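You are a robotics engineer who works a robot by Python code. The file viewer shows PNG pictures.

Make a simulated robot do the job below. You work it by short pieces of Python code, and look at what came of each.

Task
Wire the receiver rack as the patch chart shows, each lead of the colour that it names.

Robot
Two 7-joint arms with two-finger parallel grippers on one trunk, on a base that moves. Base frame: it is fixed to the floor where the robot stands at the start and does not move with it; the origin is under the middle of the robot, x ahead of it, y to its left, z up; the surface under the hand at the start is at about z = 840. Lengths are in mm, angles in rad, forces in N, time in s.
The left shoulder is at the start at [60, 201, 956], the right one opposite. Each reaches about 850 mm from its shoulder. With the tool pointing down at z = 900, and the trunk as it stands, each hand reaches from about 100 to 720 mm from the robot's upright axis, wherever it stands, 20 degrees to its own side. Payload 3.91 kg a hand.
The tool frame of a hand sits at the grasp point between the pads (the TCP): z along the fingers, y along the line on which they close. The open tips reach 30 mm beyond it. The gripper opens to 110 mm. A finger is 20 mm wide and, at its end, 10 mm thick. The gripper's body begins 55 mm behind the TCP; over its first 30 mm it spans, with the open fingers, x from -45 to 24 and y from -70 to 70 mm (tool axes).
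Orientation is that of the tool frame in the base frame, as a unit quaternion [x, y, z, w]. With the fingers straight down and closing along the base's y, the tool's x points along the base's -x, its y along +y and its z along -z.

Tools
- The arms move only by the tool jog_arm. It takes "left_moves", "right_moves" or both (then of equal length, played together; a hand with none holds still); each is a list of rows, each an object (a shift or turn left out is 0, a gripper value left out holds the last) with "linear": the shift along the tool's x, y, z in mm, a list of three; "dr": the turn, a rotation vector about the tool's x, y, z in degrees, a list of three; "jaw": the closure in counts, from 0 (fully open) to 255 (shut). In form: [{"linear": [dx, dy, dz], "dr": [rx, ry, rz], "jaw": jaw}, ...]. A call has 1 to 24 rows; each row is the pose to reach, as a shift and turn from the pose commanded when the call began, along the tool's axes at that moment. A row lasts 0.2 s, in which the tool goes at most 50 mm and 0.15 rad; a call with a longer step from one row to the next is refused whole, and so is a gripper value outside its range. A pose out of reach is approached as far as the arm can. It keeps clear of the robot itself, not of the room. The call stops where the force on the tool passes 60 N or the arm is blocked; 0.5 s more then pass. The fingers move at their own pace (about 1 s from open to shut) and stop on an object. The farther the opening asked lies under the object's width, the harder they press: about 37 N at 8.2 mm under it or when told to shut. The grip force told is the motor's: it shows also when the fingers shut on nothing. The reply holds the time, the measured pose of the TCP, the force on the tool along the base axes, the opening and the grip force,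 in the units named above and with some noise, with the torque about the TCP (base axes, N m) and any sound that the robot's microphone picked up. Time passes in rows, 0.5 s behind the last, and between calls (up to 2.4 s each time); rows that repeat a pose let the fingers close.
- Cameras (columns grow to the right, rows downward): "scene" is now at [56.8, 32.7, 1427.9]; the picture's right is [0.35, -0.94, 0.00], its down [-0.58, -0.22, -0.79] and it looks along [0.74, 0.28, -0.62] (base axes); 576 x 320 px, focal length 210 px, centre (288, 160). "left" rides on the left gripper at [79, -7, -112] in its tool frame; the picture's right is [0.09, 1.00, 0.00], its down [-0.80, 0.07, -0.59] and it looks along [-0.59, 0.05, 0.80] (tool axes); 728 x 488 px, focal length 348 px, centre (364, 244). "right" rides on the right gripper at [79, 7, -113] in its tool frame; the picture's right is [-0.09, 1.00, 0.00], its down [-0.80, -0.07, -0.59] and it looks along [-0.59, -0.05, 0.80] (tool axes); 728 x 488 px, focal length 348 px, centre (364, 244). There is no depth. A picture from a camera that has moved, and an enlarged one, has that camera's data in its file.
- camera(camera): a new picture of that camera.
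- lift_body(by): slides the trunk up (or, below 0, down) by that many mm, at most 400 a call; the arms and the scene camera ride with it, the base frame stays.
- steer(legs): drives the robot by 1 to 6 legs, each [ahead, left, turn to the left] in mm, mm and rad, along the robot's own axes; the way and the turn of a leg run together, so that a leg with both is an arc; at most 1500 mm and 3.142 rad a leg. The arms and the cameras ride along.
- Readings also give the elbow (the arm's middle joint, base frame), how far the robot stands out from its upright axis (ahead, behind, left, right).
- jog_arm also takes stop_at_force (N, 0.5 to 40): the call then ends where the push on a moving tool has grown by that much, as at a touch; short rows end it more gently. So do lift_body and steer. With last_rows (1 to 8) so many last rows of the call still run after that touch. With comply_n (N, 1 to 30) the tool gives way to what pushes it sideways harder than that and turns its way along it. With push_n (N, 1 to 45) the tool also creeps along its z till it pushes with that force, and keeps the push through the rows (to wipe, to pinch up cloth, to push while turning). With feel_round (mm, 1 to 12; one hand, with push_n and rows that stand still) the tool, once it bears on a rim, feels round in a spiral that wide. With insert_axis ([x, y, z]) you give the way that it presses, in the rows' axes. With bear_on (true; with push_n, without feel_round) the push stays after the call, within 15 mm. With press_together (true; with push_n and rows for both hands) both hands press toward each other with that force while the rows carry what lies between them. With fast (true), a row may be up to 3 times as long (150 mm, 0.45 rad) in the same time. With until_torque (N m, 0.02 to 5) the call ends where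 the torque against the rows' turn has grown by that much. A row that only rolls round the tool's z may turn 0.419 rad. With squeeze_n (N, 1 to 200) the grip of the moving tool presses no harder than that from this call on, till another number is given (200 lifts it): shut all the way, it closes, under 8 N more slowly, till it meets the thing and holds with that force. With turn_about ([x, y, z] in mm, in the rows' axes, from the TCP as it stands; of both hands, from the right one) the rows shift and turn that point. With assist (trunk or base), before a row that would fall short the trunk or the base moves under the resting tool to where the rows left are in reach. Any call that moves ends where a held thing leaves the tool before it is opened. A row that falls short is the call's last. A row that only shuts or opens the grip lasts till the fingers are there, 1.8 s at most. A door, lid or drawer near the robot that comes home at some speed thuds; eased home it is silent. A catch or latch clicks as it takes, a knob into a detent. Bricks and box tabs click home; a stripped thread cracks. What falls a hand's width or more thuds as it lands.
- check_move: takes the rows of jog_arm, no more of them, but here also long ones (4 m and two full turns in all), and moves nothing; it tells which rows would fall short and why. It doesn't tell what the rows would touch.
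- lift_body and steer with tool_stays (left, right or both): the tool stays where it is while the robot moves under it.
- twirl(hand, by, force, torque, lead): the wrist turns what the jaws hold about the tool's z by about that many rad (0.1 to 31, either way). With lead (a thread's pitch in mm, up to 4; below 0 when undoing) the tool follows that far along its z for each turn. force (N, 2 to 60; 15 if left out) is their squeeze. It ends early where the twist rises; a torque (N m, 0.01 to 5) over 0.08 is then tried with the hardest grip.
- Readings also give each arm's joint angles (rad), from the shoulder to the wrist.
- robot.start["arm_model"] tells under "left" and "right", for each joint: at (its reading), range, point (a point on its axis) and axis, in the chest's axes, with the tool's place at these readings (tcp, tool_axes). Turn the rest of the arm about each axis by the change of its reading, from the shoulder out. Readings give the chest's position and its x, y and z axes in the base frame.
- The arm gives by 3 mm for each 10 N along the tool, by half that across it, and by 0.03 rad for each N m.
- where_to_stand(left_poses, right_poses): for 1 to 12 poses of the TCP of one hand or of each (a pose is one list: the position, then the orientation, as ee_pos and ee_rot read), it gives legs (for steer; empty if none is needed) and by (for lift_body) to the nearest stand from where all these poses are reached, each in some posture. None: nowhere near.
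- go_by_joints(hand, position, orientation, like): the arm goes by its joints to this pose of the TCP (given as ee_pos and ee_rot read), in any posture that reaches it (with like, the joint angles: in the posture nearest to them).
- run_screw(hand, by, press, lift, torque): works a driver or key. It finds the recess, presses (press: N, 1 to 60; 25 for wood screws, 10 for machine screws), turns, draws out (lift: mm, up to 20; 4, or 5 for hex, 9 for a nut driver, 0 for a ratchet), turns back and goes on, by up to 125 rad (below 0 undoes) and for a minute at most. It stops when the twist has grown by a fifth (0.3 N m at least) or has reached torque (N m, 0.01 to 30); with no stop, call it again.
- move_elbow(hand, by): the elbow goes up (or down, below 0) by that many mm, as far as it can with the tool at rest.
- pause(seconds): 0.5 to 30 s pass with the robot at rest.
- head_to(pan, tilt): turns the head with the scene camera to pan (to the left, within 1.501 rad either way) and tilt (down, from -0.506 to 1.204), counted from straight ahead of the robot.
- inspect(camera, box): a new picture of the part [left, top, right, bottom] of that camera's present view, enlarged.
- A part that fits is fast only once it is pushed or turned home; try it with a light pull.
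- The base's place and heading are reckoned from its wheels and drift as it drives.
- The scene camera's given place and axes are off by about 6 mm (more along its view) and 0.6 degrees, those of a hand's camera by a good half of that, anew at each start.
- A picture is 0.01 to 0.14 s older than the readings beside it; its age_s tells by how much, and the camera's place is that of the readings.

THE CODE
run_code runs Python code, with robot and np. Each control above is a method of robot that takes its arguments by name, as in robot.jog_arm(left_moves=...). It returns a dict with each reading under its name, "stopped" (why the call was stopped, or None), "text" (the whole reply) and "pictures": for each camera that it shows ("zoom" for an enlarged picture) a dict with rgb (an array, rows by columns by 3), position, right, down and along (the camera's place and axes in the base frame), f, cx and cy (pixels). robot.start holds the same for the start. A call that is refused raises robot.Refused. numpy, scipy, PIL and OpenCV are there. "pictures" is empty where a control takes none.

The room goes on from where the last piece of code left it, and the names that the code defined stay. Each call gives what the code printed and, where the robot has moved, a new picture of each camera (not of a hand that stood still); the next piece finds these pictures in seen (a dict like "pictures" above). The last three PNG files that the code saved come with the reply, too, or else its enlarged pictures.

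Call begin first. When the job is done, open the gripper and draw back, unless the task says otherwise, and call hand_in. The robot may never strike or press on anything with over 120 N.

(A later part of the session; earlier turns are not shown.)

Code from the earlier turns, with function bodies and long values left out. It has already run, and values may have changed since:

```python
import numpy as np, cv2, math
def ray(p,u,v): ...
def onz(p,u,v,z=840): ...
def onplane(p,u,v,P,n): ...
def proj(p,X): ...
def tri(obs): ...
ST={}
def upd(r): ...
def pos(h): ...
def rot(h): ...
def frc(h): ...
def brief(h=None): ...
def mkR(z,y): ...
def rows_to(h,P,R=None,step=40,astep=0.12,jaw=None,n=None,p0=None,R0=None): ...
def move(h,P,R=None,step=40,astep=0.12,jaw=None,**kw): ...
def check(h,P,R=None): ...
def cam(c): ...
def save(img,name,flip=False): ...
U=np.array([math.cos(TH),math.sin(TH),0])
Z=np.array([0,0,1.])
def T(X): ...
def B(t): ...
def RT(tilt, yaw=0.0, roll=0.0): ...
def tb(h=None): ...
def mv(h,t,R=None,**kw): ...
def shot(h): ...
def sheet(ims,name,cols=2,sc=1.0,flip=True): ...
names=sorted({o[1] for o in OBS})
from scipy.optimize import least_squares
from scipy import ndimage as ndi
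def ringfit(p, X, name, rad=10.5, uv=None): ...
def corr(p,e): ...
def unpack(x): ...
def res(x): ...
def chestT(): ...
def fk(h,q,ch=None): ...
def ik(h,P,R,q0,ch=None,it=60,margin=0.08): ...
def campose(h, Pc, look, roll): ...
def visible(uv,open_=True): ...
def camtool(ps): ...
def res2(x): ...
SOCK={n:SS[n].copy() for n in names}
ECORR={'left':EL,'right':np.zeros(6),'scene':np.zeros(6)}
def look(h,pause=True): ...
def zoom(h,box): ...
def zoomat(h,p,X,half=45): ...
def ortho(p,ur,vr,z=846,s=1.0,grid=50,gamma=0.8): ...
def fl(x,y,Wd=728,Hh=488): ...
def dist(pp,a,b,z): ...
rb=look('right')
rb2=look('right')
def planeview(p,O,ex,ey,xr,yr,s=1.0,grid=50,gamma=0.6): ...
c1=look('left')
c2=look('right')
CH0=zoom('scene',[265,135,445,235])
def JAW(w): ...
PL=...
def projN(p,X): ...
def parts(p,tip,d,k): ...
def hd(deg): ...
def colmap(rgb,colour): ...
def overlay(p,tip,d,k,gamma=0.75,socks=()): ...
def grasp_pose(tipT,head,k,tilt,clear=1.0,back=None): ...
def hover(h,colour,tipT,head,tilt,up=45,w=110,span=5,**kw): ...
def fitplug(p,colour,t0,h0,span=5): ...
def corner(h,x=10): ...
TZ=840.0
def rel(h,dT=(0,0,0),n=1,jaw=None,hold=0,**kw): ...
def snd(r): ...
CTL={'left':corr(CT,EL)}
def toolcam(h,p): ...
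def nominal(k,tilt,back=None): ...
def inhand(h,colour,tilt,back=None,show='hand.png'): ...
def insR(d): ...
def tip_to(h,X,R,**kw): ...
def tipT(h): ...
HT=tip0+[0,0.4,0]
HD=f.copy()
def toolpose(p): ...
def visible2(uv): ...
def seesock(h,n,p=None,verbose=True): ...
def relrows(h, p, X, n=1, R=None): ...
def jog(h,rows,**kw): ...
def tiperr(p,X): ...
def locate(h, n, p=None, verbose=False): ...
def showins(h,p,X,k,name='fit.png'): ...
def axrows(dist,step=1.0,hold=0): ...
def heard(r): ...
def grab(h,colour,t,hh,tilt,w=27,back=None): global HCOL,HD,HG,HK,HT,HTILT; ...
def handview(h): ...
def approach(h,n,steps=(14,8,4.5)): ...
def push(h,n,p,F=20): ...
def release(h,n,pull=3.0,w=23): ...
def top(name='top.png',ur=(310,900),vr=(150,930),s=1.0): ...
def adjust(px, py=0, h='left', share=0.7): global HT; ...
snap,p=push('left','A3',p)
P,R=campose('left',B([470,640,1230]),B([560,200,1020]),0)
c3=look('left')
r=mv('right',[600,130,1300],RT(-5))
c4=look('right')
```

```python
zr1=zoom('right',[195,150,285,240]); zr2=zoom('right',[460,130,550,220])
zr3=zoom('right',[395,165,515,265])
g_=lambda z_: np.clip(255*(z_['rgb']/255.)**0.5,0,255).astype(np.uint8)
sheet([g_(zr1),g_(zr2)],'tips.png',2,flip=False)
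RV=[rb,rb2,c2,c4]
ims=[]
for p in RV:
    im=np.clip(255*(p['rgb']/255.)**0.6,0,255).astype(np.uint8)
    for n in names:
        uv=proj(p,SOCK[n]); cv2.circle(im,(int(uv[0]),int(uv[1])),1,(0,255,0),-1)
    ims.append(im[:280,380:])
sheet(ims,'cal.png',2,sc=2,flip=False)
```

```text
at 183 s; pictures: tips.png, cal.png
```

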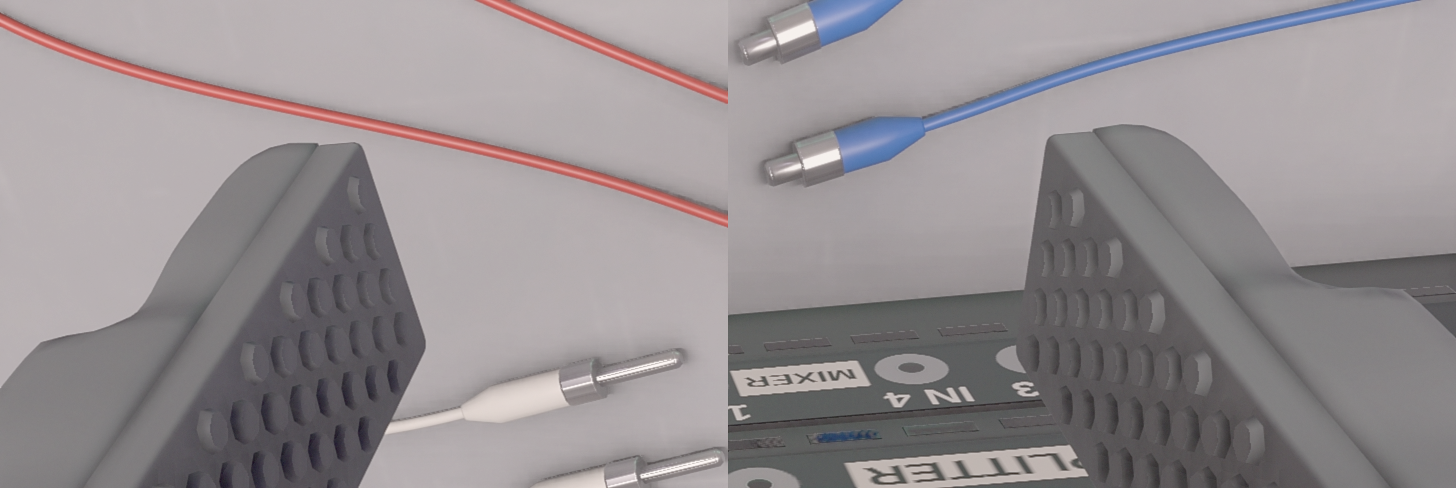

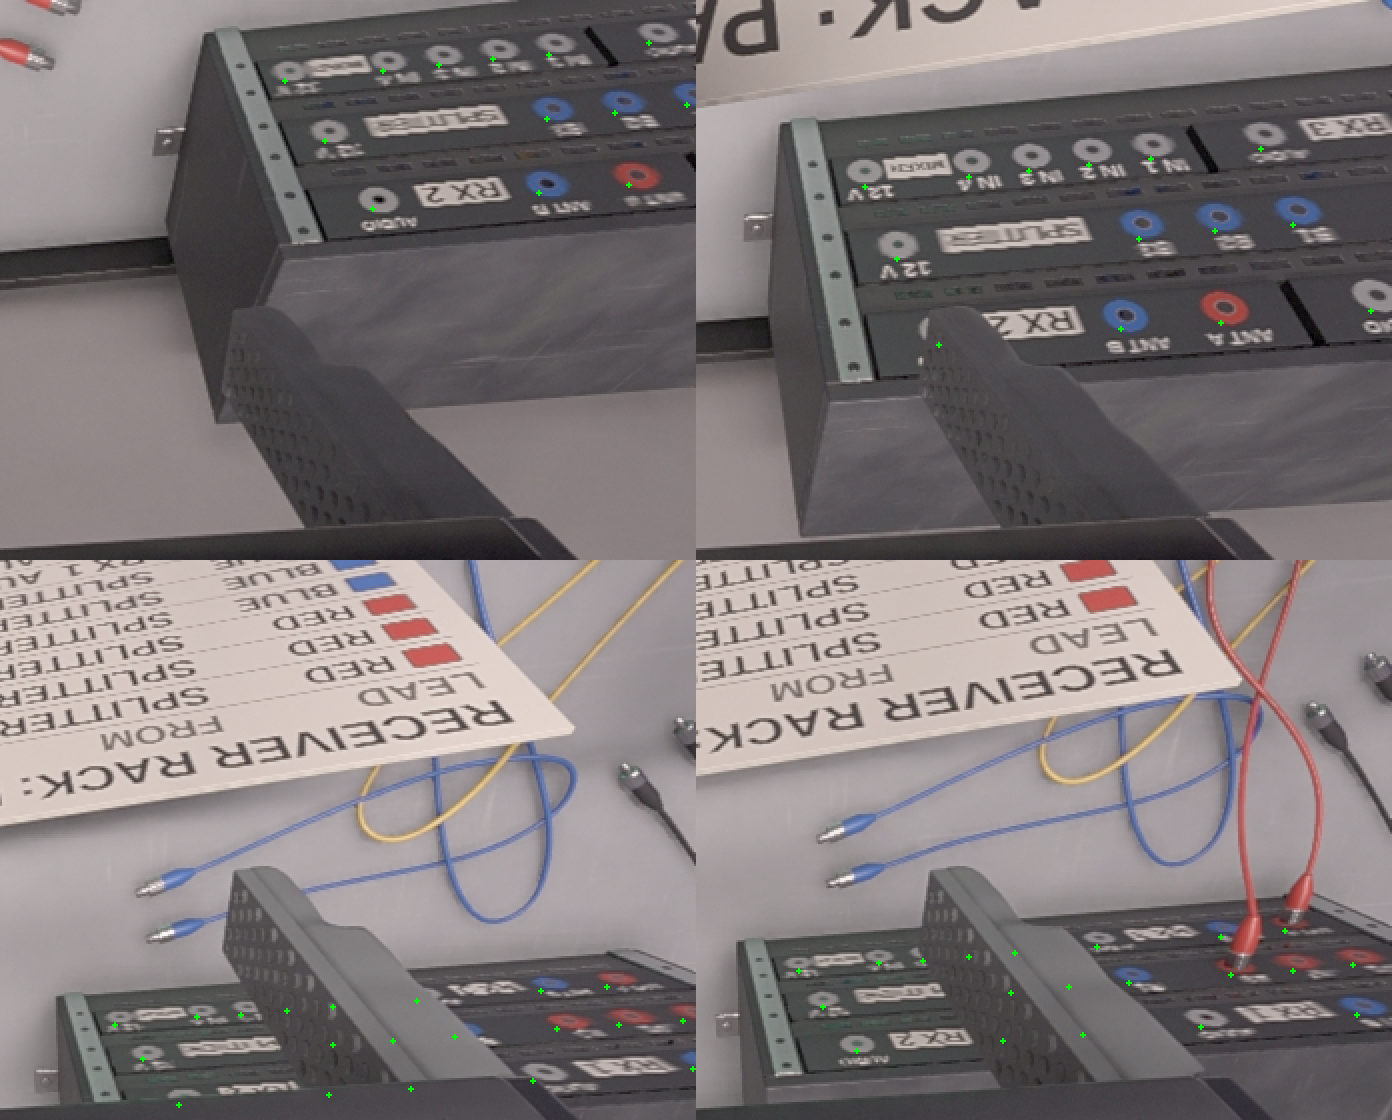

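```python
rr_=[dict(M12=(290,71),IN4=(388,62),IN3=(444,56),IN2=(499,49),IN1=(555,43),R3U=(657,33),S12=(330,131),B3=(553,110),B2=(623,101),R2U=(379,200),R2B=(548,184),R2A=(637,175)),
dict(M12=(864,171),IN4=(971,161),IN3=(1031,156),IN2=(1092,150),IN1=(1153,144),R3U=(1265,134),S12=(898,245),B3=(1142,223),B2=(1219,217),B1=(1298,210),R2B=(1126,316),R2A=(1224,308),R1U=(1378,295)),
dict(M12=(120,1017),S12=(148,1052),R3B=(551,984),R3A=(617,979),A3=(568,1021),A2=(631,1017),R1U=(545,1073)),
dict(M12=(800,963),IN4=(881,956),S12=(825,1000),R2U=(858,1044),R3U=(1100,938),B1=(1132,974),A2=(1298,962),A1=(1360,958),R1U=(1205,1019),R1B=(1363,1007))]
ROB=[(i,n,380+((x%696)+.5)/2,((y%560)+.5)/2) for i,d in enumerate(rr_) for n,(x,y) in d.items()]
CR=camtool(RV); print(CR['position'])
FT=[(zr1,[9.2,-54.9,30],(359,143)),(zr1,[-10,-54.9,30],(426,343)),(zr2,[9.2,54.9,30],(322,135)),(zr2,[-10,54.9,30],(291,341))]
def resR(x):
    e=x[:6]; out=[]
    for i,n,u,v in ROB: out.append((proj(corr(corr(RV[i],e),x[6+6*i:12+6*i]),SOCK[n])-[u,v])/0.5)
    for z_,X_,uv in FT: out.append((proj(dict(corr(CR,e),f=z_['f'],cx=z_['cx'],cy=z_['cy']),X_)-uv)/4)
    for i in range(len(RV)): out+= [x[6+6*i:9+6*i]/0.002,x[9+6*i:12+6*i]/0.9]
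    return np.concatenate(out+[e[:3]/0.008,e[3:]/6])
o=least_squares(resR,np.zeros(6+6*len(RV))); ER=o.x[:6]; print(np.round(ER,4).tolist(),np.sqrt(np.mean(o.fun**2)),np.round(o.fun[2*len(ROB):2*len(ROB)+8]*4,1))
ECORR['right']=ER; CTL['right']=corr(CR,ER); print(CTL['right']['position'])
c2c,c4c,rb2c=[corr(p,ER) for p in(c2,c4,rb2)]
TL,e1=tri([(c3,421.5,132),(c1,427,248),(c2c,667,85),(c4c,652,62)]); TR,e2=tri([(c3,360.5,213),(c2c,168,165),(c4c,156,144),(rb2c,71,103)])
print(T(TL),e1,T(TR),e2,np.linalg.norm(TL-TR))
```

```text
[  78.8    6.9 -113.4]
[-0.0018, 0.0051, 0.0006, -2.3489, 4.3553, 8.4785] 0.7231607111281554 [ 3.9 -5.   3.2 -0.2 -3.  -2.8 -4.6 10.9]
[  70.5    3.8 -109.2]
[ 580.   357.4 1105.2] [0.4831819057856598, 1.1558396511881472, 1.7391004957770475, 1.2458872206985314] [ 607.8  -58.6 1105.2] [2.5828960470480493, 2.8770708083361947, 1.6251907895230204, 1.4202046788174174] 416.98876102466613
at 183 s; pictures: none, as the robot has not moved
```

```python
CHTL,CHTR=TL.copy(),TR.copy()
CM=(TL+TR)/2; ev=(TL-TR)/np.linalg.norm(TL-TR); en=np.cross(ev,Z)
def chartR(lean,s=1): 
    a=math.radians(lean); b=en*math.sin(a)+Z*math.cos(a); n=en*math.cos(a)-Z*math.sin(a); return mkR(-b,s*n)
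for s in(1,-1):
    R=chartR(29.5,s); q,ok=ik('right',CM,R,ST['right_joint angles']); print(s,np.round(T(R.as_matrix()[:,0]),2),ok,np.round(q,2).tolist())
r=move('right',CM+Z*120,chartR(5,1)); tb('right')
r=move('right',CM+Z*45,chartR(15,1),step=20); tb('right')
check('right',CM,chartR(29.5,1))
```

```text
1 [-0.1  1.   0. ] True [-0.2, 0.79, -0.23, 1.1, -0.18, 1.79, 1.6]
-1 [ 0.1 -1.   0. ] True [0.09, 0.8, 0.33, 1.1, -0.47, 1.86, -1.32]
right T [ 594.5  148.3 1224.7] z [-0.091, -0.007, -0.996] y [0.993, 0.07, -0.091] F [0.8 0.5 0.9] w 109.8 gf 0.0 q [-0.31, 0.46, -0.2, 1.19, -0.25, 1.64, 1.65] elb [ 301.5  102.5 1436.6]
right T [ 593.3  150.9 1149.7] z [-0.255, -0.012, -0.967] y [0.965, 0.066, -0.255] F [0.2 0.5 0. ] w 109.8 gf 0.0 q [-0.25, 0.59, -0.21, 1.24, -0.22, 1.61, 1.64] elb [ 343.3  113.6 1418.2]
every row is in reach
at 187 s; pictures: scene, right
```

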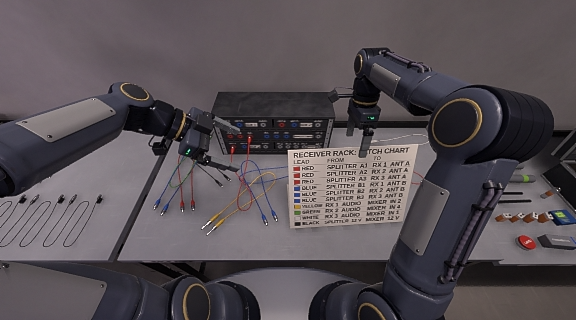

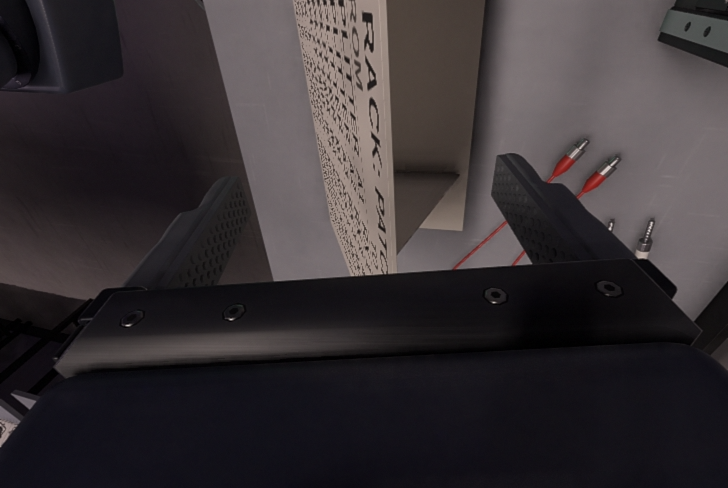

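```python
Rch=chartR(29.5,1); zb_=Rch.as_matrix()[:,2]
r=move('right',CM+zb_*3,Rch,step=8,astep=0.05,stop_at_force=4); tb('right')
r=rel('right',jaw=JAW(26),hold=1); tb('right')
p=look('right'); zz=zoom('right',[260,60,500,260]); q=toolcam('right',zz)
im=overlay(q,None,None,None,0.6)
for y in(0,):
    a=proj(q,[60,y,-3]);b=proj(q,[-20,y,-3]);c=proj(q,[10,y,200]); d=proj(q,[10,y,-3])
    cv2.line(im,tuple(a.astype(int)),tuple(b.astype(int)),(0,255,0),1); cv2.line(im,tuple(c.astype(int)),tuple(d.astype(int)),(255,0,0),1)
save(im,'z.png')
```

```text
right T [ 594.   147.4 1102.1] z [-0.489, -0.03, -0.872] y [0.87, 0.061, -0.49] F [ 0.3  0.2 -0.4] w 109.8 gf 0.1 q [-0.19, 0.79, -0.22, 1.11, -0.18, 1.78, 1.6] elb [ 395.7  123.2 1376.7]
right T [ 593.9  147.2 1102.5] z [-0.491, -0.031, -0.87] y [0.868, 0.062, -0.492] F [-0.5  0.1  0.6] w 26.1 gf 0.1 q [-0.19, 0.79, -0.22, 1.11, -0.18, 1.79, 1.6] elb [ 395.4  124.4 1376.1]
at 191 s; pictures: scene, right, z.png
```

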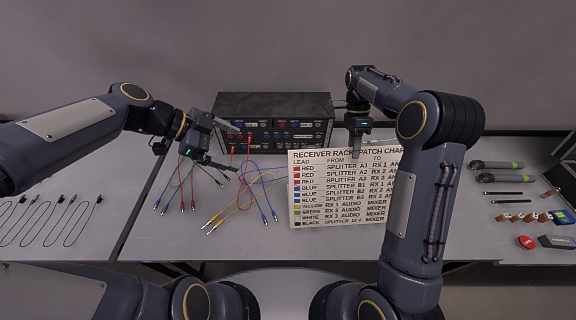

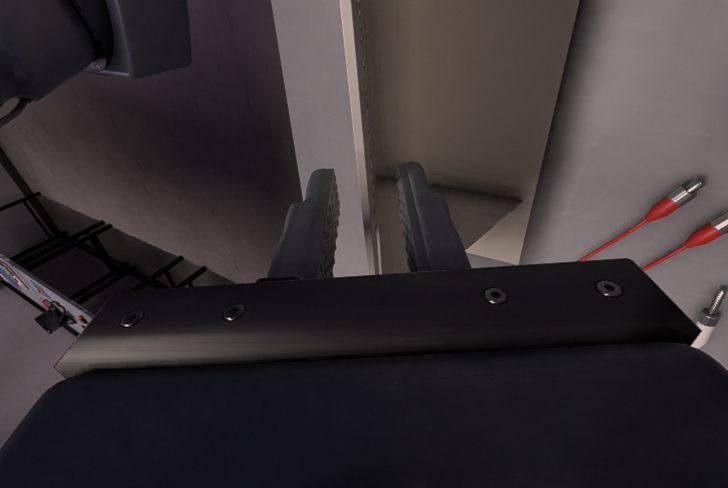

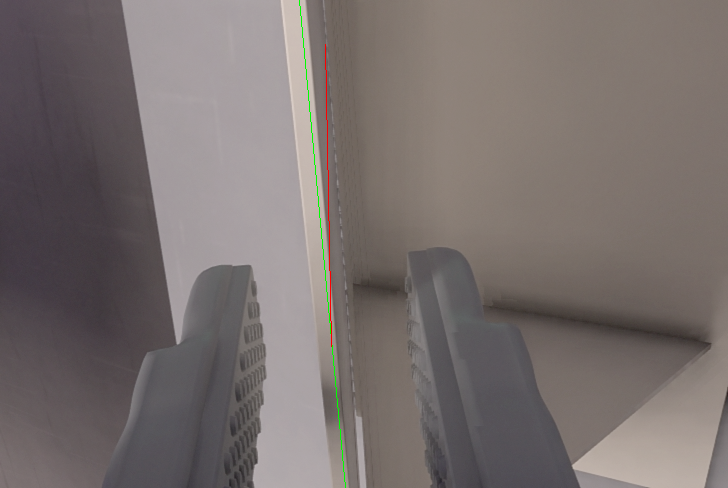

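```python
r=rel('right',jaw=255,hold=3); tb('right'); print(ST['right_moment'])
CHG=(pos('right').copy(),rot('right'))
r=rel('right',(0,0,6),n=6,hold=2,stop_at_force=10); tb('right'); print(T(ST['right_moment'])*100)
zz=zoom('scene',[265,135,445,235]); sheet([CH0,zz],'z.png',2,flip=False)
```

```text
right T [ 594.9  148.5 1103.9] z [-0.498, -0.031, -0.867] y [0.865, 0.059, -0.499] F [ 0.7 -0.5  1.1] w 2.9 gf 36.8 q [-0.19, 0.79, -0.22, 1.11, -0.18, 1.79, 1.6] elb [ 397.5  123.5 1374.7]
[-0.06, 0.13, -0.05]
right T [ 593.6  147.4 1108.5] z [-0.487, -0.029, -0.873] y [0.871, 0.061, -0.488] F [-0.1  0.6 -2.2] w 2.9 gf 36.8 q [-0.19, 0.78, -0.22, 1.1, -0.19, 1.8, 1.6] elb [ 393.3  125.7 1377.6]
[  1.3 -17.4   1. ]
at 194 s; pictures: scene, right, z.png
```

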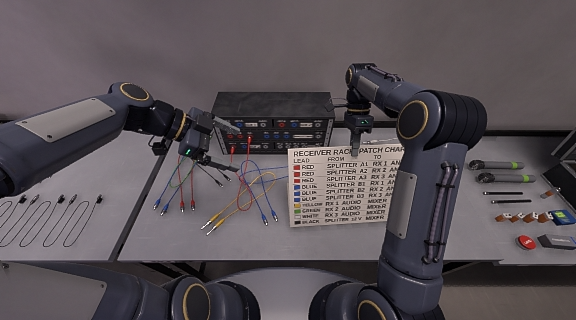

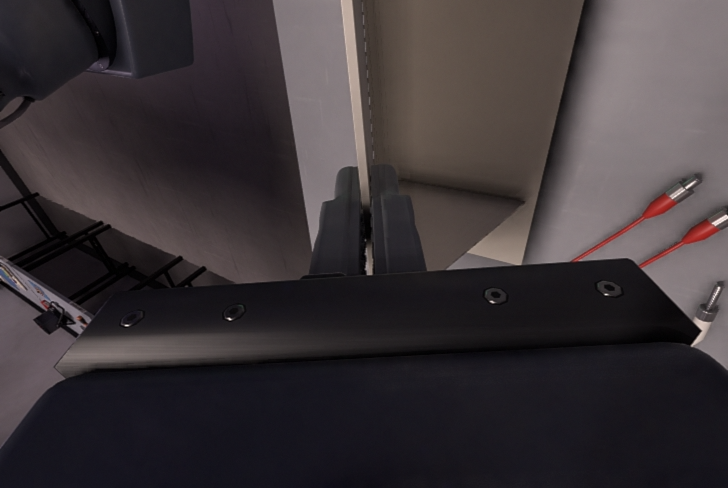

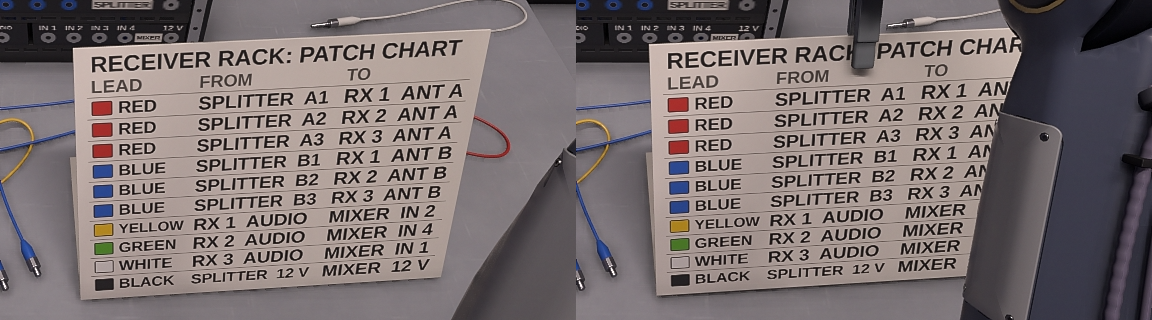

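```python
r=rel('right',(0,0,7),n=2)
r=rel('right',(-85,-25,0),n=12,hold=1,stop_at_force=6); tb('right')
r=rel('right',(0,0,-12.5),n=8,hold=2,stop_at_force=5); tb('right'); snd(r)
```

```text
right T [ 508.9  123.9 1116.6] z [-0.487, -0.029, -0.873] y [0.871, 0.061, -0.488] F [ 0.4 -0.2 -3. ] w 2.9 gf 36.8 q [-0.22, 0.52, -0.25, 1.5, -0.22, 1.66, 1.61] elb [ 324.5   98.4 1423.4]
right T [ 509.5  122.4 1104.1] z [-0.49, -0.032, -0.871] y [0.869, 0.062, -0.491] F [ 1.4 -0.2 -0.2] w 2.9 gf 36.7 q [-0.21, 0.54, -0.25, 1.51, -0.22, 1.63, 1.61] elb [ 327.4   97.5 1422.3]
at 201 s; pictures: scene, right
```

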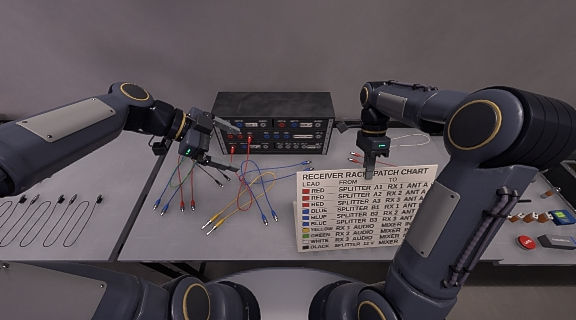

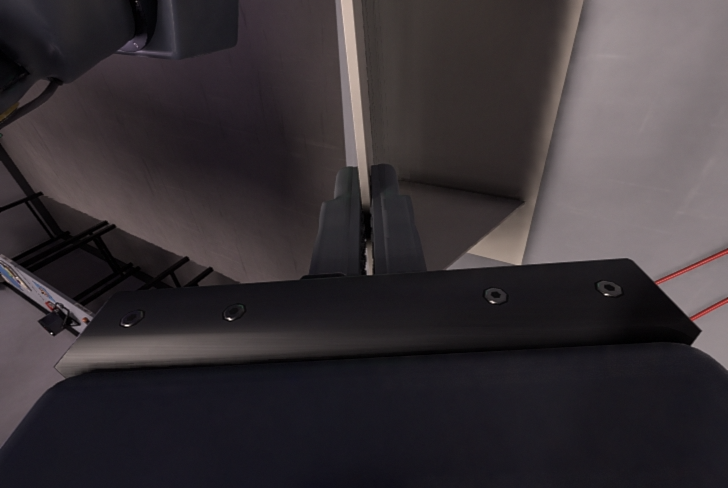

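```python
r=rel('right',jaw=JAW(50),hold=1); snd(r)
r=jog('right',[{'linear':[0,0,-15*i],'jaw':JAW(50)} for i in range(1,5)])
r=mv('right',[560,100,1260],RT(5),jaw=0); tb('right')
r=mv('right',[660,60,1220],RT(12)); tb('right'); p=look('right')
save(ortho(p,(600,950),(-350,400),z=847,s=0.7),'o1.png')
top(vr=(-150,930),s=1.2);
```

```text
right T [ 559.1   99.7 1260.6] z [0.092, -0.003, -0.996] y [0.005, 1.0, -0.003] F [ 0.2 -0.2 -0.2] w 110.0 gf 0.1 q [-0.13, 0.21, 0.0, 1.36, -0.36, 1.53, 0.14] elb [ 228.5   57.6 1450. ]
right T [ 660.7   59.9 1220.4] z [0.202, 0.002, -0.979] y [-0.002, 1.0, 0.002] F [-0.7 -0.4 -0.5] w 110.0 gf 0.1 q [0.01, 0.44, 0.02, 1.13, -0.36, 1.37, 0.0] elb [ 302.6   56.9 1419.3]
at 209 s; pictures: scene, right, o1.png, top.png
```

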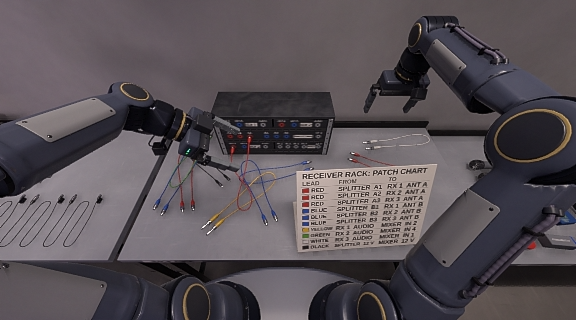

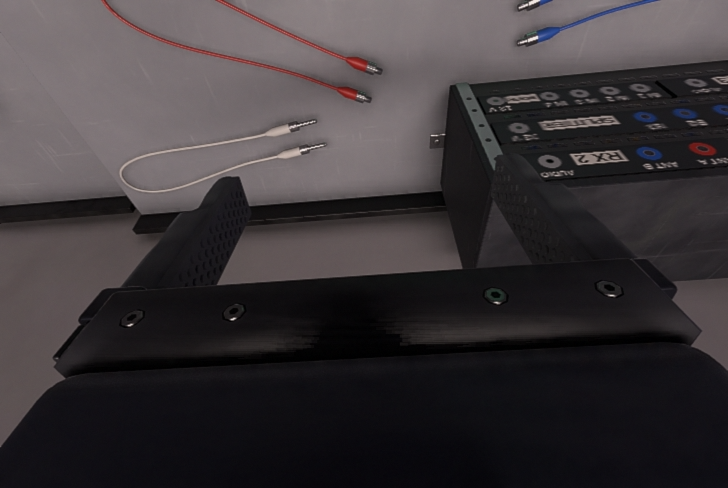

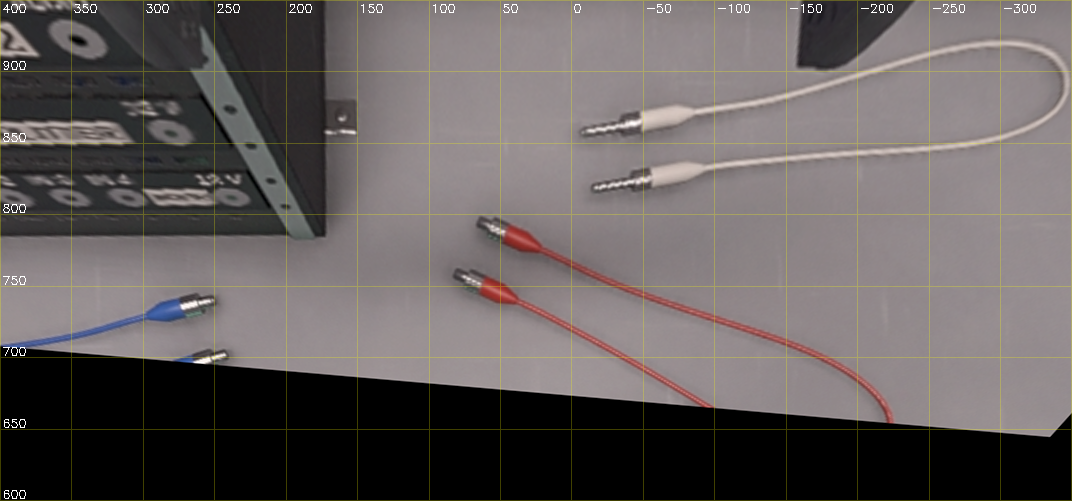

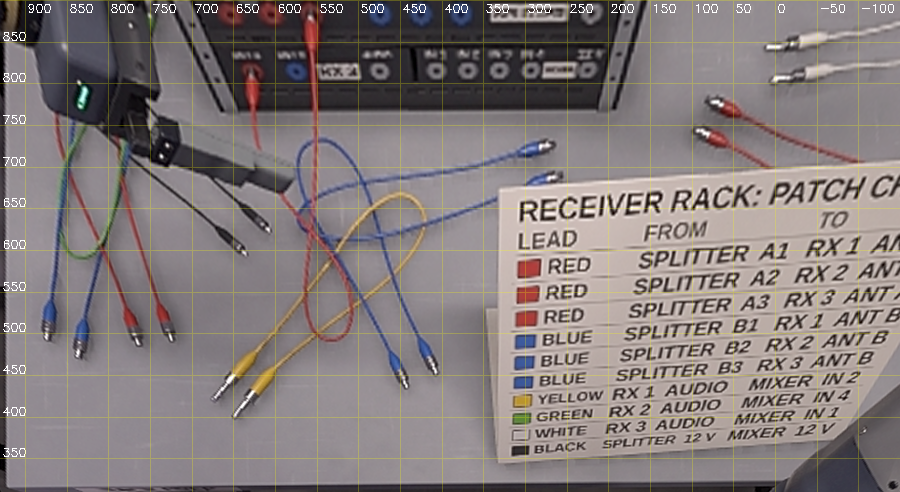

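```python
CHOFF=B([-85,-25,0])
def chartpts():
    a=np.linspace(0,1,43)[:,None,None]; b=np.linspace(0,1,32)[None,:,None]
    P=(CHTL+(CHTR-CHTL)*a)+b*(-en*150-Z*265)
    L=[P.reshape(-1,3)]
    for fr in(0.185,0.815):
        o_=CHTL+(CHTR-CHTL)*fr; L.append(np.linspace(o_-en*30-Z*53,o_+en*35-Z*265,22))
    return np.vstack(L)+CHOFF
def segd(Pts,a,b):
    d=b-a; s=np.clip((Pts-a)@d/(d@d),0,1); return np.linalg.norm(Pts-a-s[:,None]*d,axis=1).min()
def boxd(Q,lo,hi): return np.linalg.norm(np.maximum(0,np.maximum(np.array(lo)-Q,Q-np.array(hi))),axis=1).min()
def clear(h,q=None,ch=None):
    P,R,pts,_=fk(h,ST[h+'_joint angles'] if q is None else q,ch); C=chartpts(); Q=(C-P)@R
    return dict(upper=round(segd(C,pts[1],pts[3])-62),fore=round(segd(C,pts[3],pts[5])-45),wrist=round(segd(C,pts[5],pts[6])-40),hand=round(min(boxd(Q,[-46,-58,-135],[30,58,-55]),boxd(Q,[30,-32,-145],[102,32,-108]),boxd(Q,[-13,-35,-55],[13,35,30]))))
def pre(h,P,R):
    q,ok=ik(h,P,R,ST[h+'_joint angles']); print('pre',ok,np.round(q,2).tolist(),clear(h,q)); return q,ok
r=mv('right',[480,-120,1290],RT(10))
pre('left',*grasp_pose([702,240,847],-78,'coax',28))
r=mv('left',[620,480,1080],RT(25,-60)); tb('left'); print(clear('left'))
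t,hh=hover('left','blue',[702,240,847],-78,28,up=60,w=45); print(clear('left'))
```

```text
pre True [-0.28, 1.31, 0.02, 1.09, 0.13, 0.62, -1.2] {'upper': 167, 'fore': 94, 'wrist': 150, 'hand': 121}
left T [ 618.4  478.5 1079.6] z [0.21, -0.37, -0.905] y [0.867, 0.498, -0.002] F [-0.4  0.5 -0.3] w 109.5 gf 0.0 q [-0.06, 0.5, 0.1, 1.67, -0.06, 0.75, -0.91] elb [ 320.1  658.7 1418.6]
{'upper': 326, 'fore': 240, 'wrist': 198, 'hand': 137}
plug [700.9 240.8 847. ] -72.6
left T [694.2 278.7 932.6] z [0.099, -0.457, -0.884] y [0.977, 0.212, 0.0] F [-1.  -0.1 -0.2] w 45.1 gf 0.0 q [-0.23, 1.2, 0.19, 1.13, -0.13, 0.7, -1.0] elb [ 463.3  541.7 1276.5]
{'upper': 207, 'fore': 113, 'wrist': 143, 'hand': 137}
at 215 s; pictures: scene, right, left, fit.png
```

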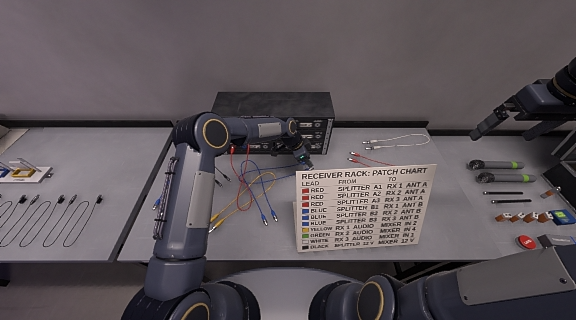

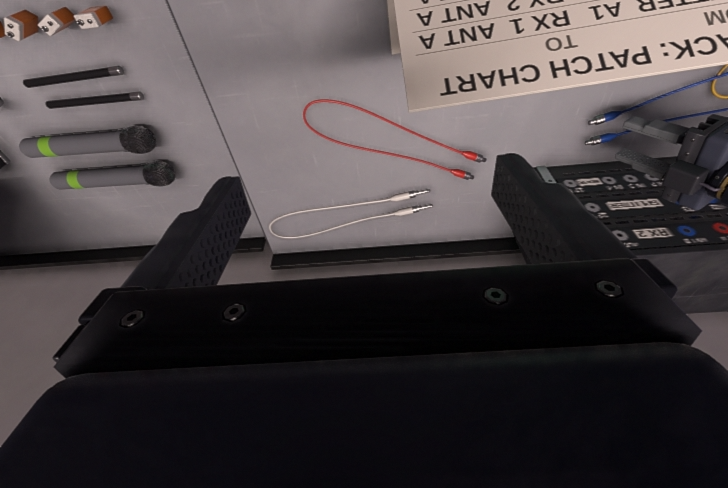

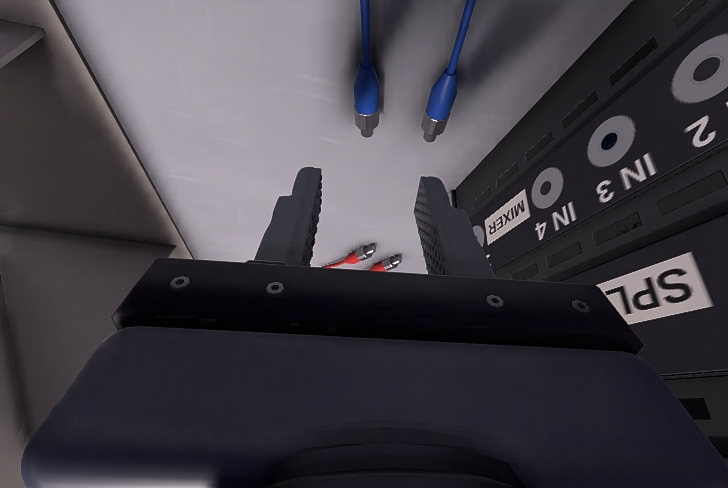

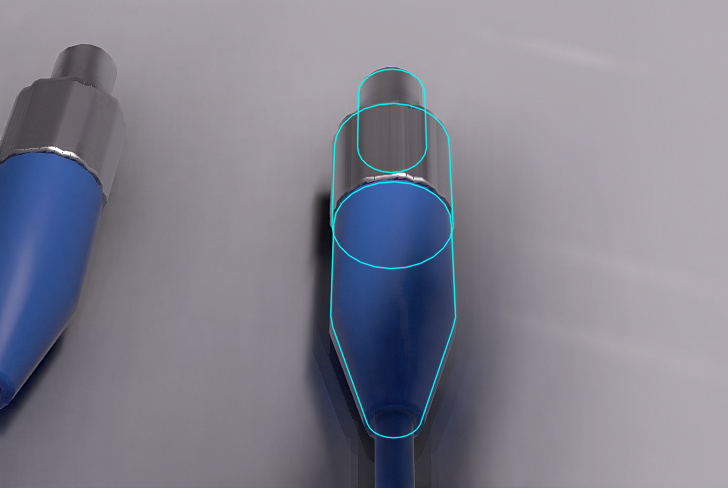

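```python
def autoadj(h,share=0.55,apply=True):
    global HT
    zz=zoom(h,[300,150,440,250] if HK!='jack' else [290,150,450,265]); q=toolcam(h,zz); m=PL[HK]
    M=colmap(zz['rgb'],HCOL); M=cv2.blur(M,(15,3))
    dv=HD*share+HG*(1-share)*0.55
    ss=np.arange(-7,7.01,0.1); A=HT-HD*(m['pin']+m['col'])+HG*m['rb']
    uv=projN(q,A+ss[:,None]*dv); val=ndi.map_coordinates(M,[uv[:,1]-.5,uv[:,0]-.5],order=1)
    sc=np.cumsum(val-0.5); s=ss[sc.argmax()]-0.25
    print('auto shift',round(s,2),'contrast',round(val[:20].mean(),2),round(val[-20:].mean(),2))
    if apply and abs(s)<6: HT=HT+dv*s
    save(overlay(q,HT,HD,HK,0.6),'hand.png',True)
ok=grab('left','blue',t,hh,28); print(ok)
if ok:
    autoadj('left')
    r=mv('left',[670,380,1000],RT(28,-50)); snd(r)
    r=mv('left',[650,520,990],RT(28,-5)); snd(r); tb('left')
    p=approach('left','R3B')
```

```text
stopped: stopped in row 8 (left hand): the force on the tool changed by as much as was asked; the commanded pose now lies on the row's line, as far along as the tool got
touch at [690.9 272.9 840.9] aim [690.9 272.8 840. ]
width 12.5
width 12.5 F [ 0.5  0.2 -0.1]
True
auto shift 1.25 contrast 1.0 0.0
left T [651.7 520.  993.8] z [0.465, -0.035, -0.885] y [0.086, 0.996, 0.005] F [-0.3 -0.2  0.1] w 12.5 gf 37.2 q [-0.55, 0.73, -0.57, 1.82, 0.04, 0.22, -0.03] elb [ 348.6  541.  1413.7]
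['IN1', 'R3U'] [-0.6, 0.2, -1.3] [-0.0, -0.6, -0.1] 0.14
[-4.2  0.6  0.2] [ 0.  -0.  -0.2]
[-4.3 -0.3 -0. ] [ 0.  -0.1 -0.2]
at 232 s; pictures: scene, left, hand.png, aim.png
```

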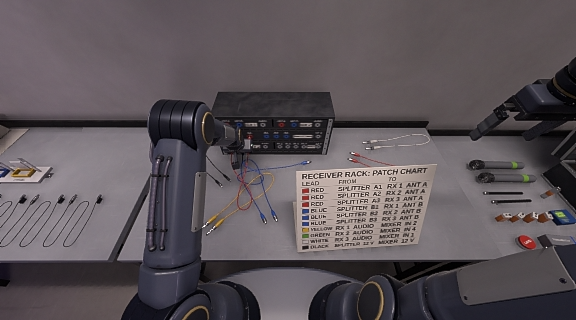

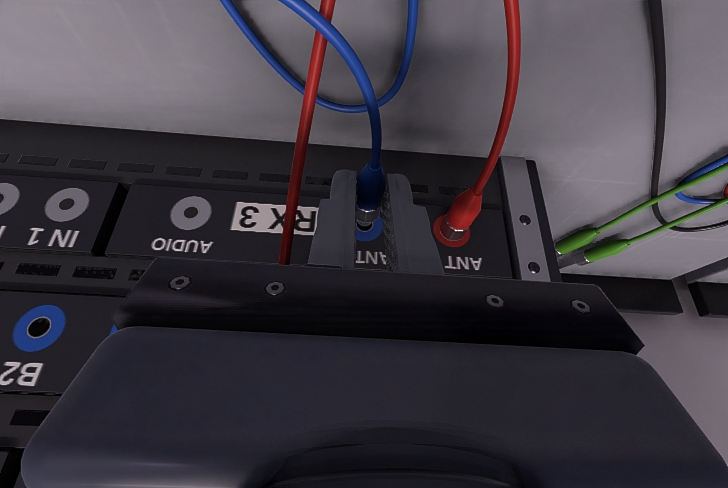

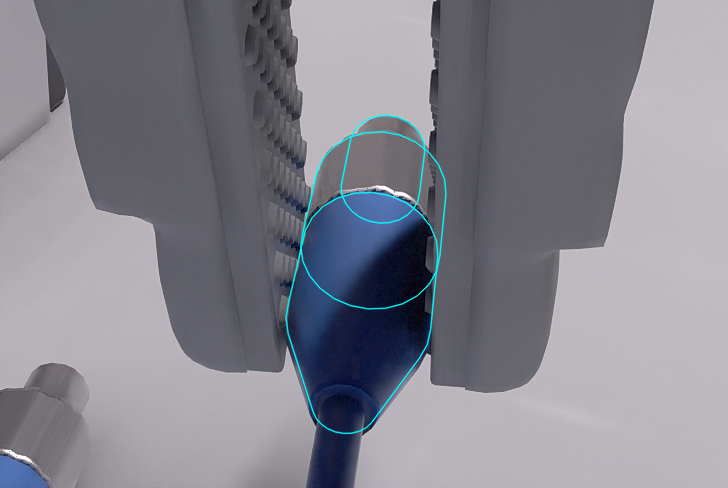

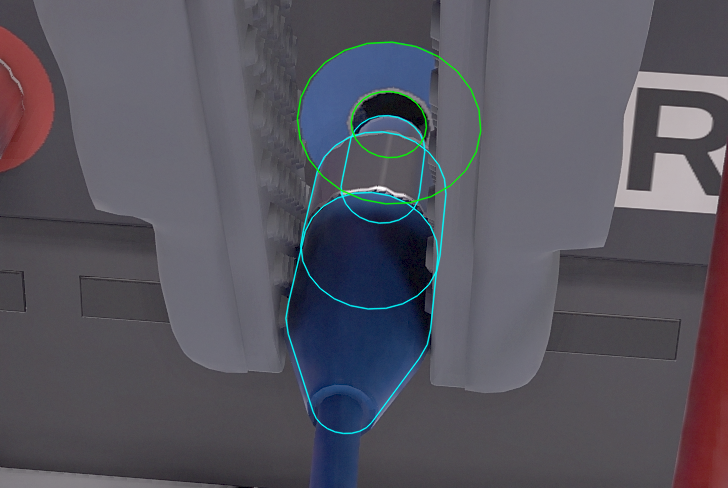

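```python
snap,p=push('left','R3B',p)
if snap:
    ok=release('left','R3B'); print(ok)
    r=mv('left',[640,480,1060],RT(20,-40))
    r=mv('left',[670,400,1010],RT(15,-70),jaw=JAW(70)); p=look('left')
    save(ortho(p,(620,800),(200,420),z=847,s=0.35),'o1.png')
```

```text
SOUND ['heard: snap']
after push [10.   0.1 -0. ] [-0.   0.8 -0. ] F [-18.6   1.8   5.5] heard snap
pull test [9.6 0.4 0.1] F [ 2.7  0.5 -1.2]
True
at 247 s; pictures: scene, left, o1.png
```

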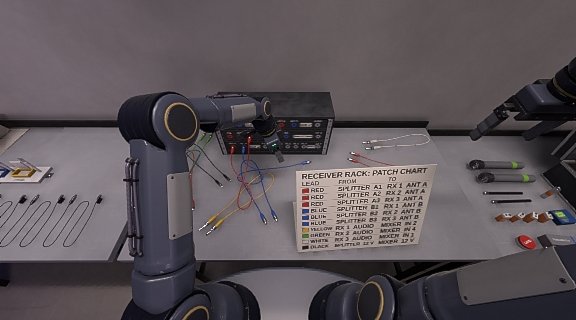

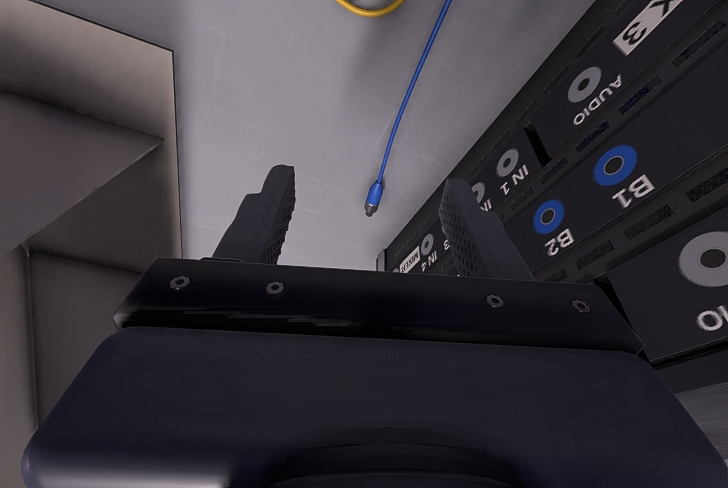

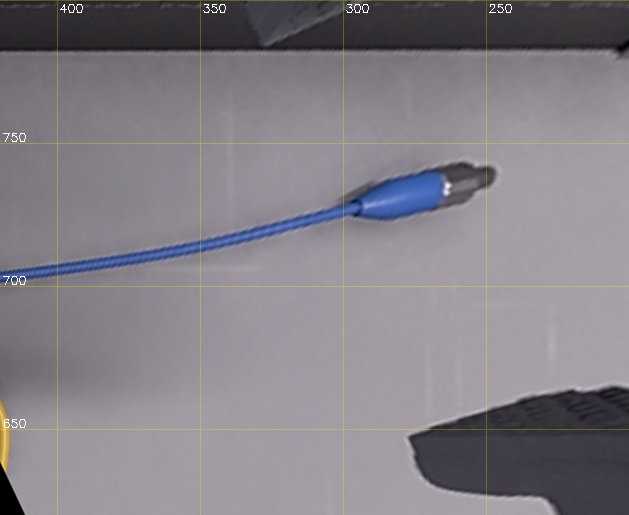

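```python
t,hh=fitplug(zoomat('left',p,B([733,275,847]),35),'blue',[738.5,249,847],-76); print(t,hh)
side=T(hd(hh-90))*16
P,R=grasp_pose(t+side,hh,'coax',28)
r=move('left',P+Z*55-U*10,R,jaw=JAW(56),step=20,stop_at_force=5); p=look('left'); tb('left')
zz=zoomat('left',p,B(t)-hd(hh)*26,50); t,hh=fitplug(zz,'blue',t,hh); print(t,hh); save(overlay(zz,B(t),hd(hh),'coax'),'fit.png',True)
ok=grab('left','blue',t+T(hd(hh-90))*16,hh,28,w=56); print(ok)
if ok:
    autoadj('left')
```

```text
[738.5 249.8 847. ] -76.23974493631512
left T [703.9 283.5 926.4] z [0.118, -0.455, -0.882] y [0.972, 0.233, 0.009] F [-0.5 -1.  -0.4] w 56.6 gf 0.0 q [-0.26, 1.21, 0.12, 1.1, -0.03, 0.69, -1.05] elb [ 464.2  531.  1273.8]
[739.  250.2 847. ] -76.97664716571362
stopped: stopped in row 8 (left hand): the force on the tool changed by as much as was asked; the commanded pose now lies on the row's line, as far along as the tool got
touch at [716.2 280.5 840.4] aim [715.9 279.2 840. ]
width 12.2
width 12.2 F [ 0.2 -0.  -0.7]
True
auto shift 0.45 contrast 1.0 0.0
at 261 s; pictures: scene, left, fit.png, hand.png
```

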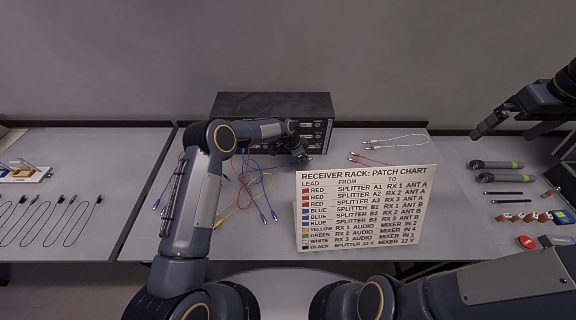

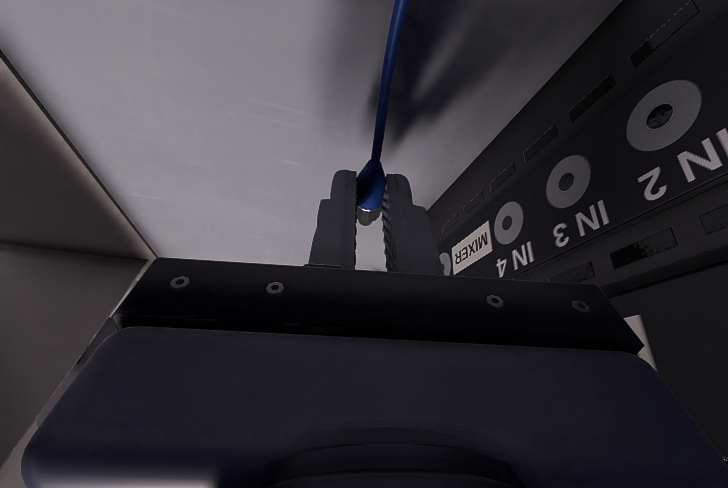

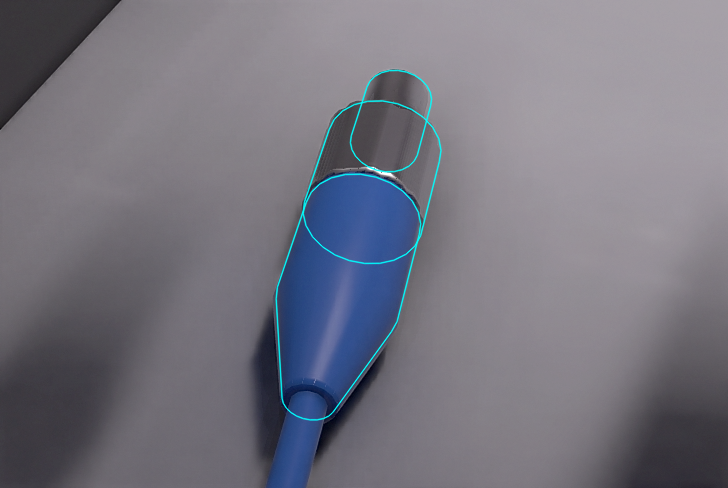

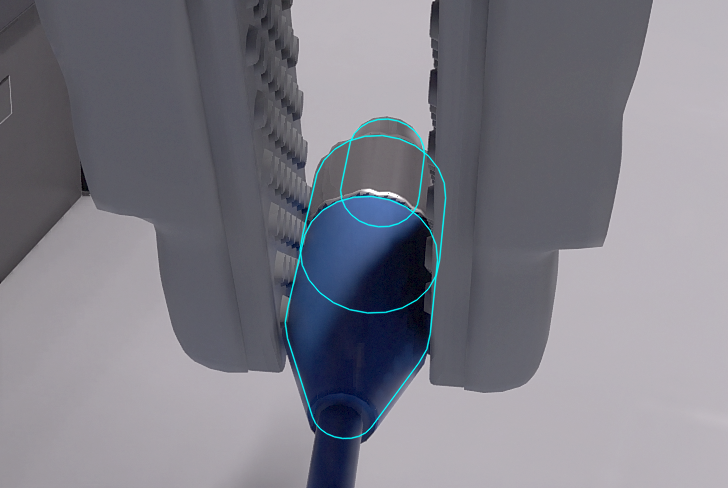

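```python
def putdown(h,tip,head,w=26,up=45):
    R=RT(HTILT,head); X=B([tip[0],tip[1],TZ+7]); P=X-R.apply(HT)
    r=move(h,P+Z*35,R,step=25); snd(r)
    r=move(h,P+Z*6,R,step=8,stop_at_force=4)
    if not r['stopped']: r=move(h,P-Z*4,R,step=2,stop_at_force=2.5)
    print('down at',corner(h))
    r=rel(h,jaw=JAW(w),hold=1); snd(r); r=rel(h,(0,0,up),n=3)
r=rel('left',(-50,0,20),n=3)
putdown('left',(630,250),-75); print(clear('left'))
r=mv('left',[640,460,1060],RT(20,-50))
for t_,h_ in(([603.9,627.5,847],-137),([632.4,598.5,847],-137)): pre('left',*grasp_pose(t_,h_,'dc',28))
r=mv('left',[620,660,1020],RT(15,-130),jaw=JAW(80)); tb('left'); p=look('left')
save(ortho(p,(480,720),(480,720),z=847,s=0.4),'o1.png')
```

```text
stopped: stopped in row 5 (left hand): the force on the tool changed by as much as was asked; the commanded pose now lies on the row's line, as far along as the tool got
down at [620.5 283.8 839.9]
{'upper': 237, 'fore': 63, 'wrist': 71, 'hand': 65}
pre True [0.41, 1.16, 0.23, 0.98, -0.31, 1.37, -2.49] {'upper': 313, 'fore': 354, 'wrist': 384, 'hand': 352}
pre True [0.34, 1.24, 0.24, 0.84, -0.31, 1.43, -2.46] {'upper': 297, 'fore': 329, 'wrist': 374, 'hand': 348}
left T [ 622.   660.1 1020.8] z [-0.162, -0.196, -0.967] y [0.764, -0.645, 0.002] F [-0.  -0.3  0.1] w 79.5 gf 0.1 q [0.27, 0.72, 0.14, 1.28, -0.27, 1.3, -2.32] elb [ 373.2  708.1 1352.2]
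at 273 s; pictures: scene, left, o1.png
```

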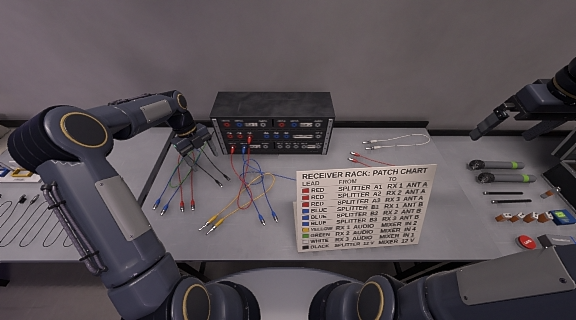

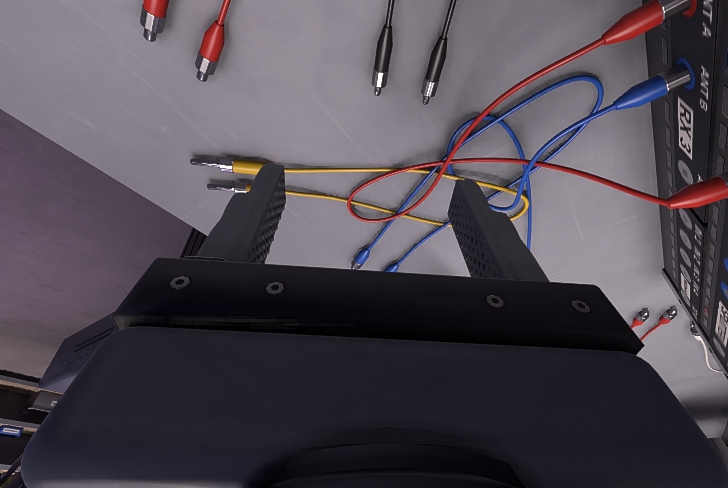

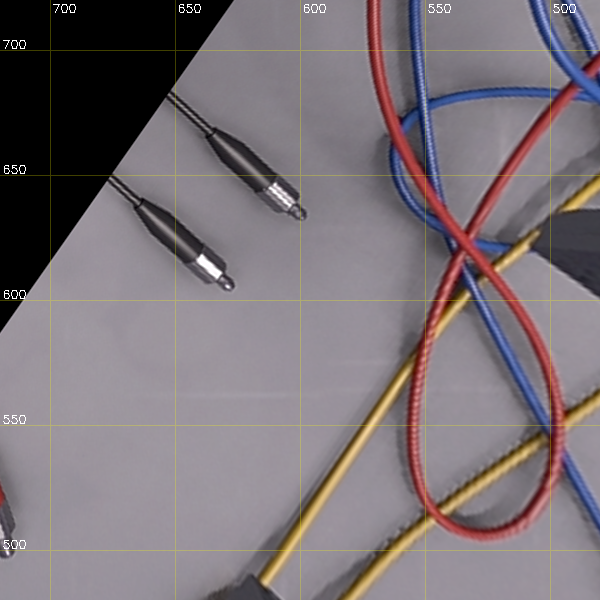

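```python
PL['dc'].update(pin=9.5,col=11.5,cyl=16.5,tap=13,back=25,rc=6.5,rb=6.2,rp=2.75)
t,hh=hover('left','black',[603.9,627.5,847],-135,28,up=55,w=45)
ok=grab('left','black',t,hh,28); print(ok)
```

```text
plug [607.9 628.6 846.5] -131.0
left T [632.1 654.2 926.5] z [-0.341, -0.326, -0.882] y [0.703, -0.711, -0.009] F [ 0.3 -0.1  0.3] w 44.5 gf 0.0 q [0.36, 1.03, 0.17, 1.03, -0.22, 1.43, -2.47] elb [ 426.1  722.5 1264.2]
stopped: stopped in row 6 (left hand): the force on the tool changed by as much as was asked; the commanded pose now lies on the row's line, as far along as the tool got
touch at [630.1 655.7 839.9] aim [630.5 654.6 840. ]
width 10.6
width 10.6 F [-0.3  0.2  0. ]
True
at 281 s; pictures: scene, left, fit.png, hand.png
```

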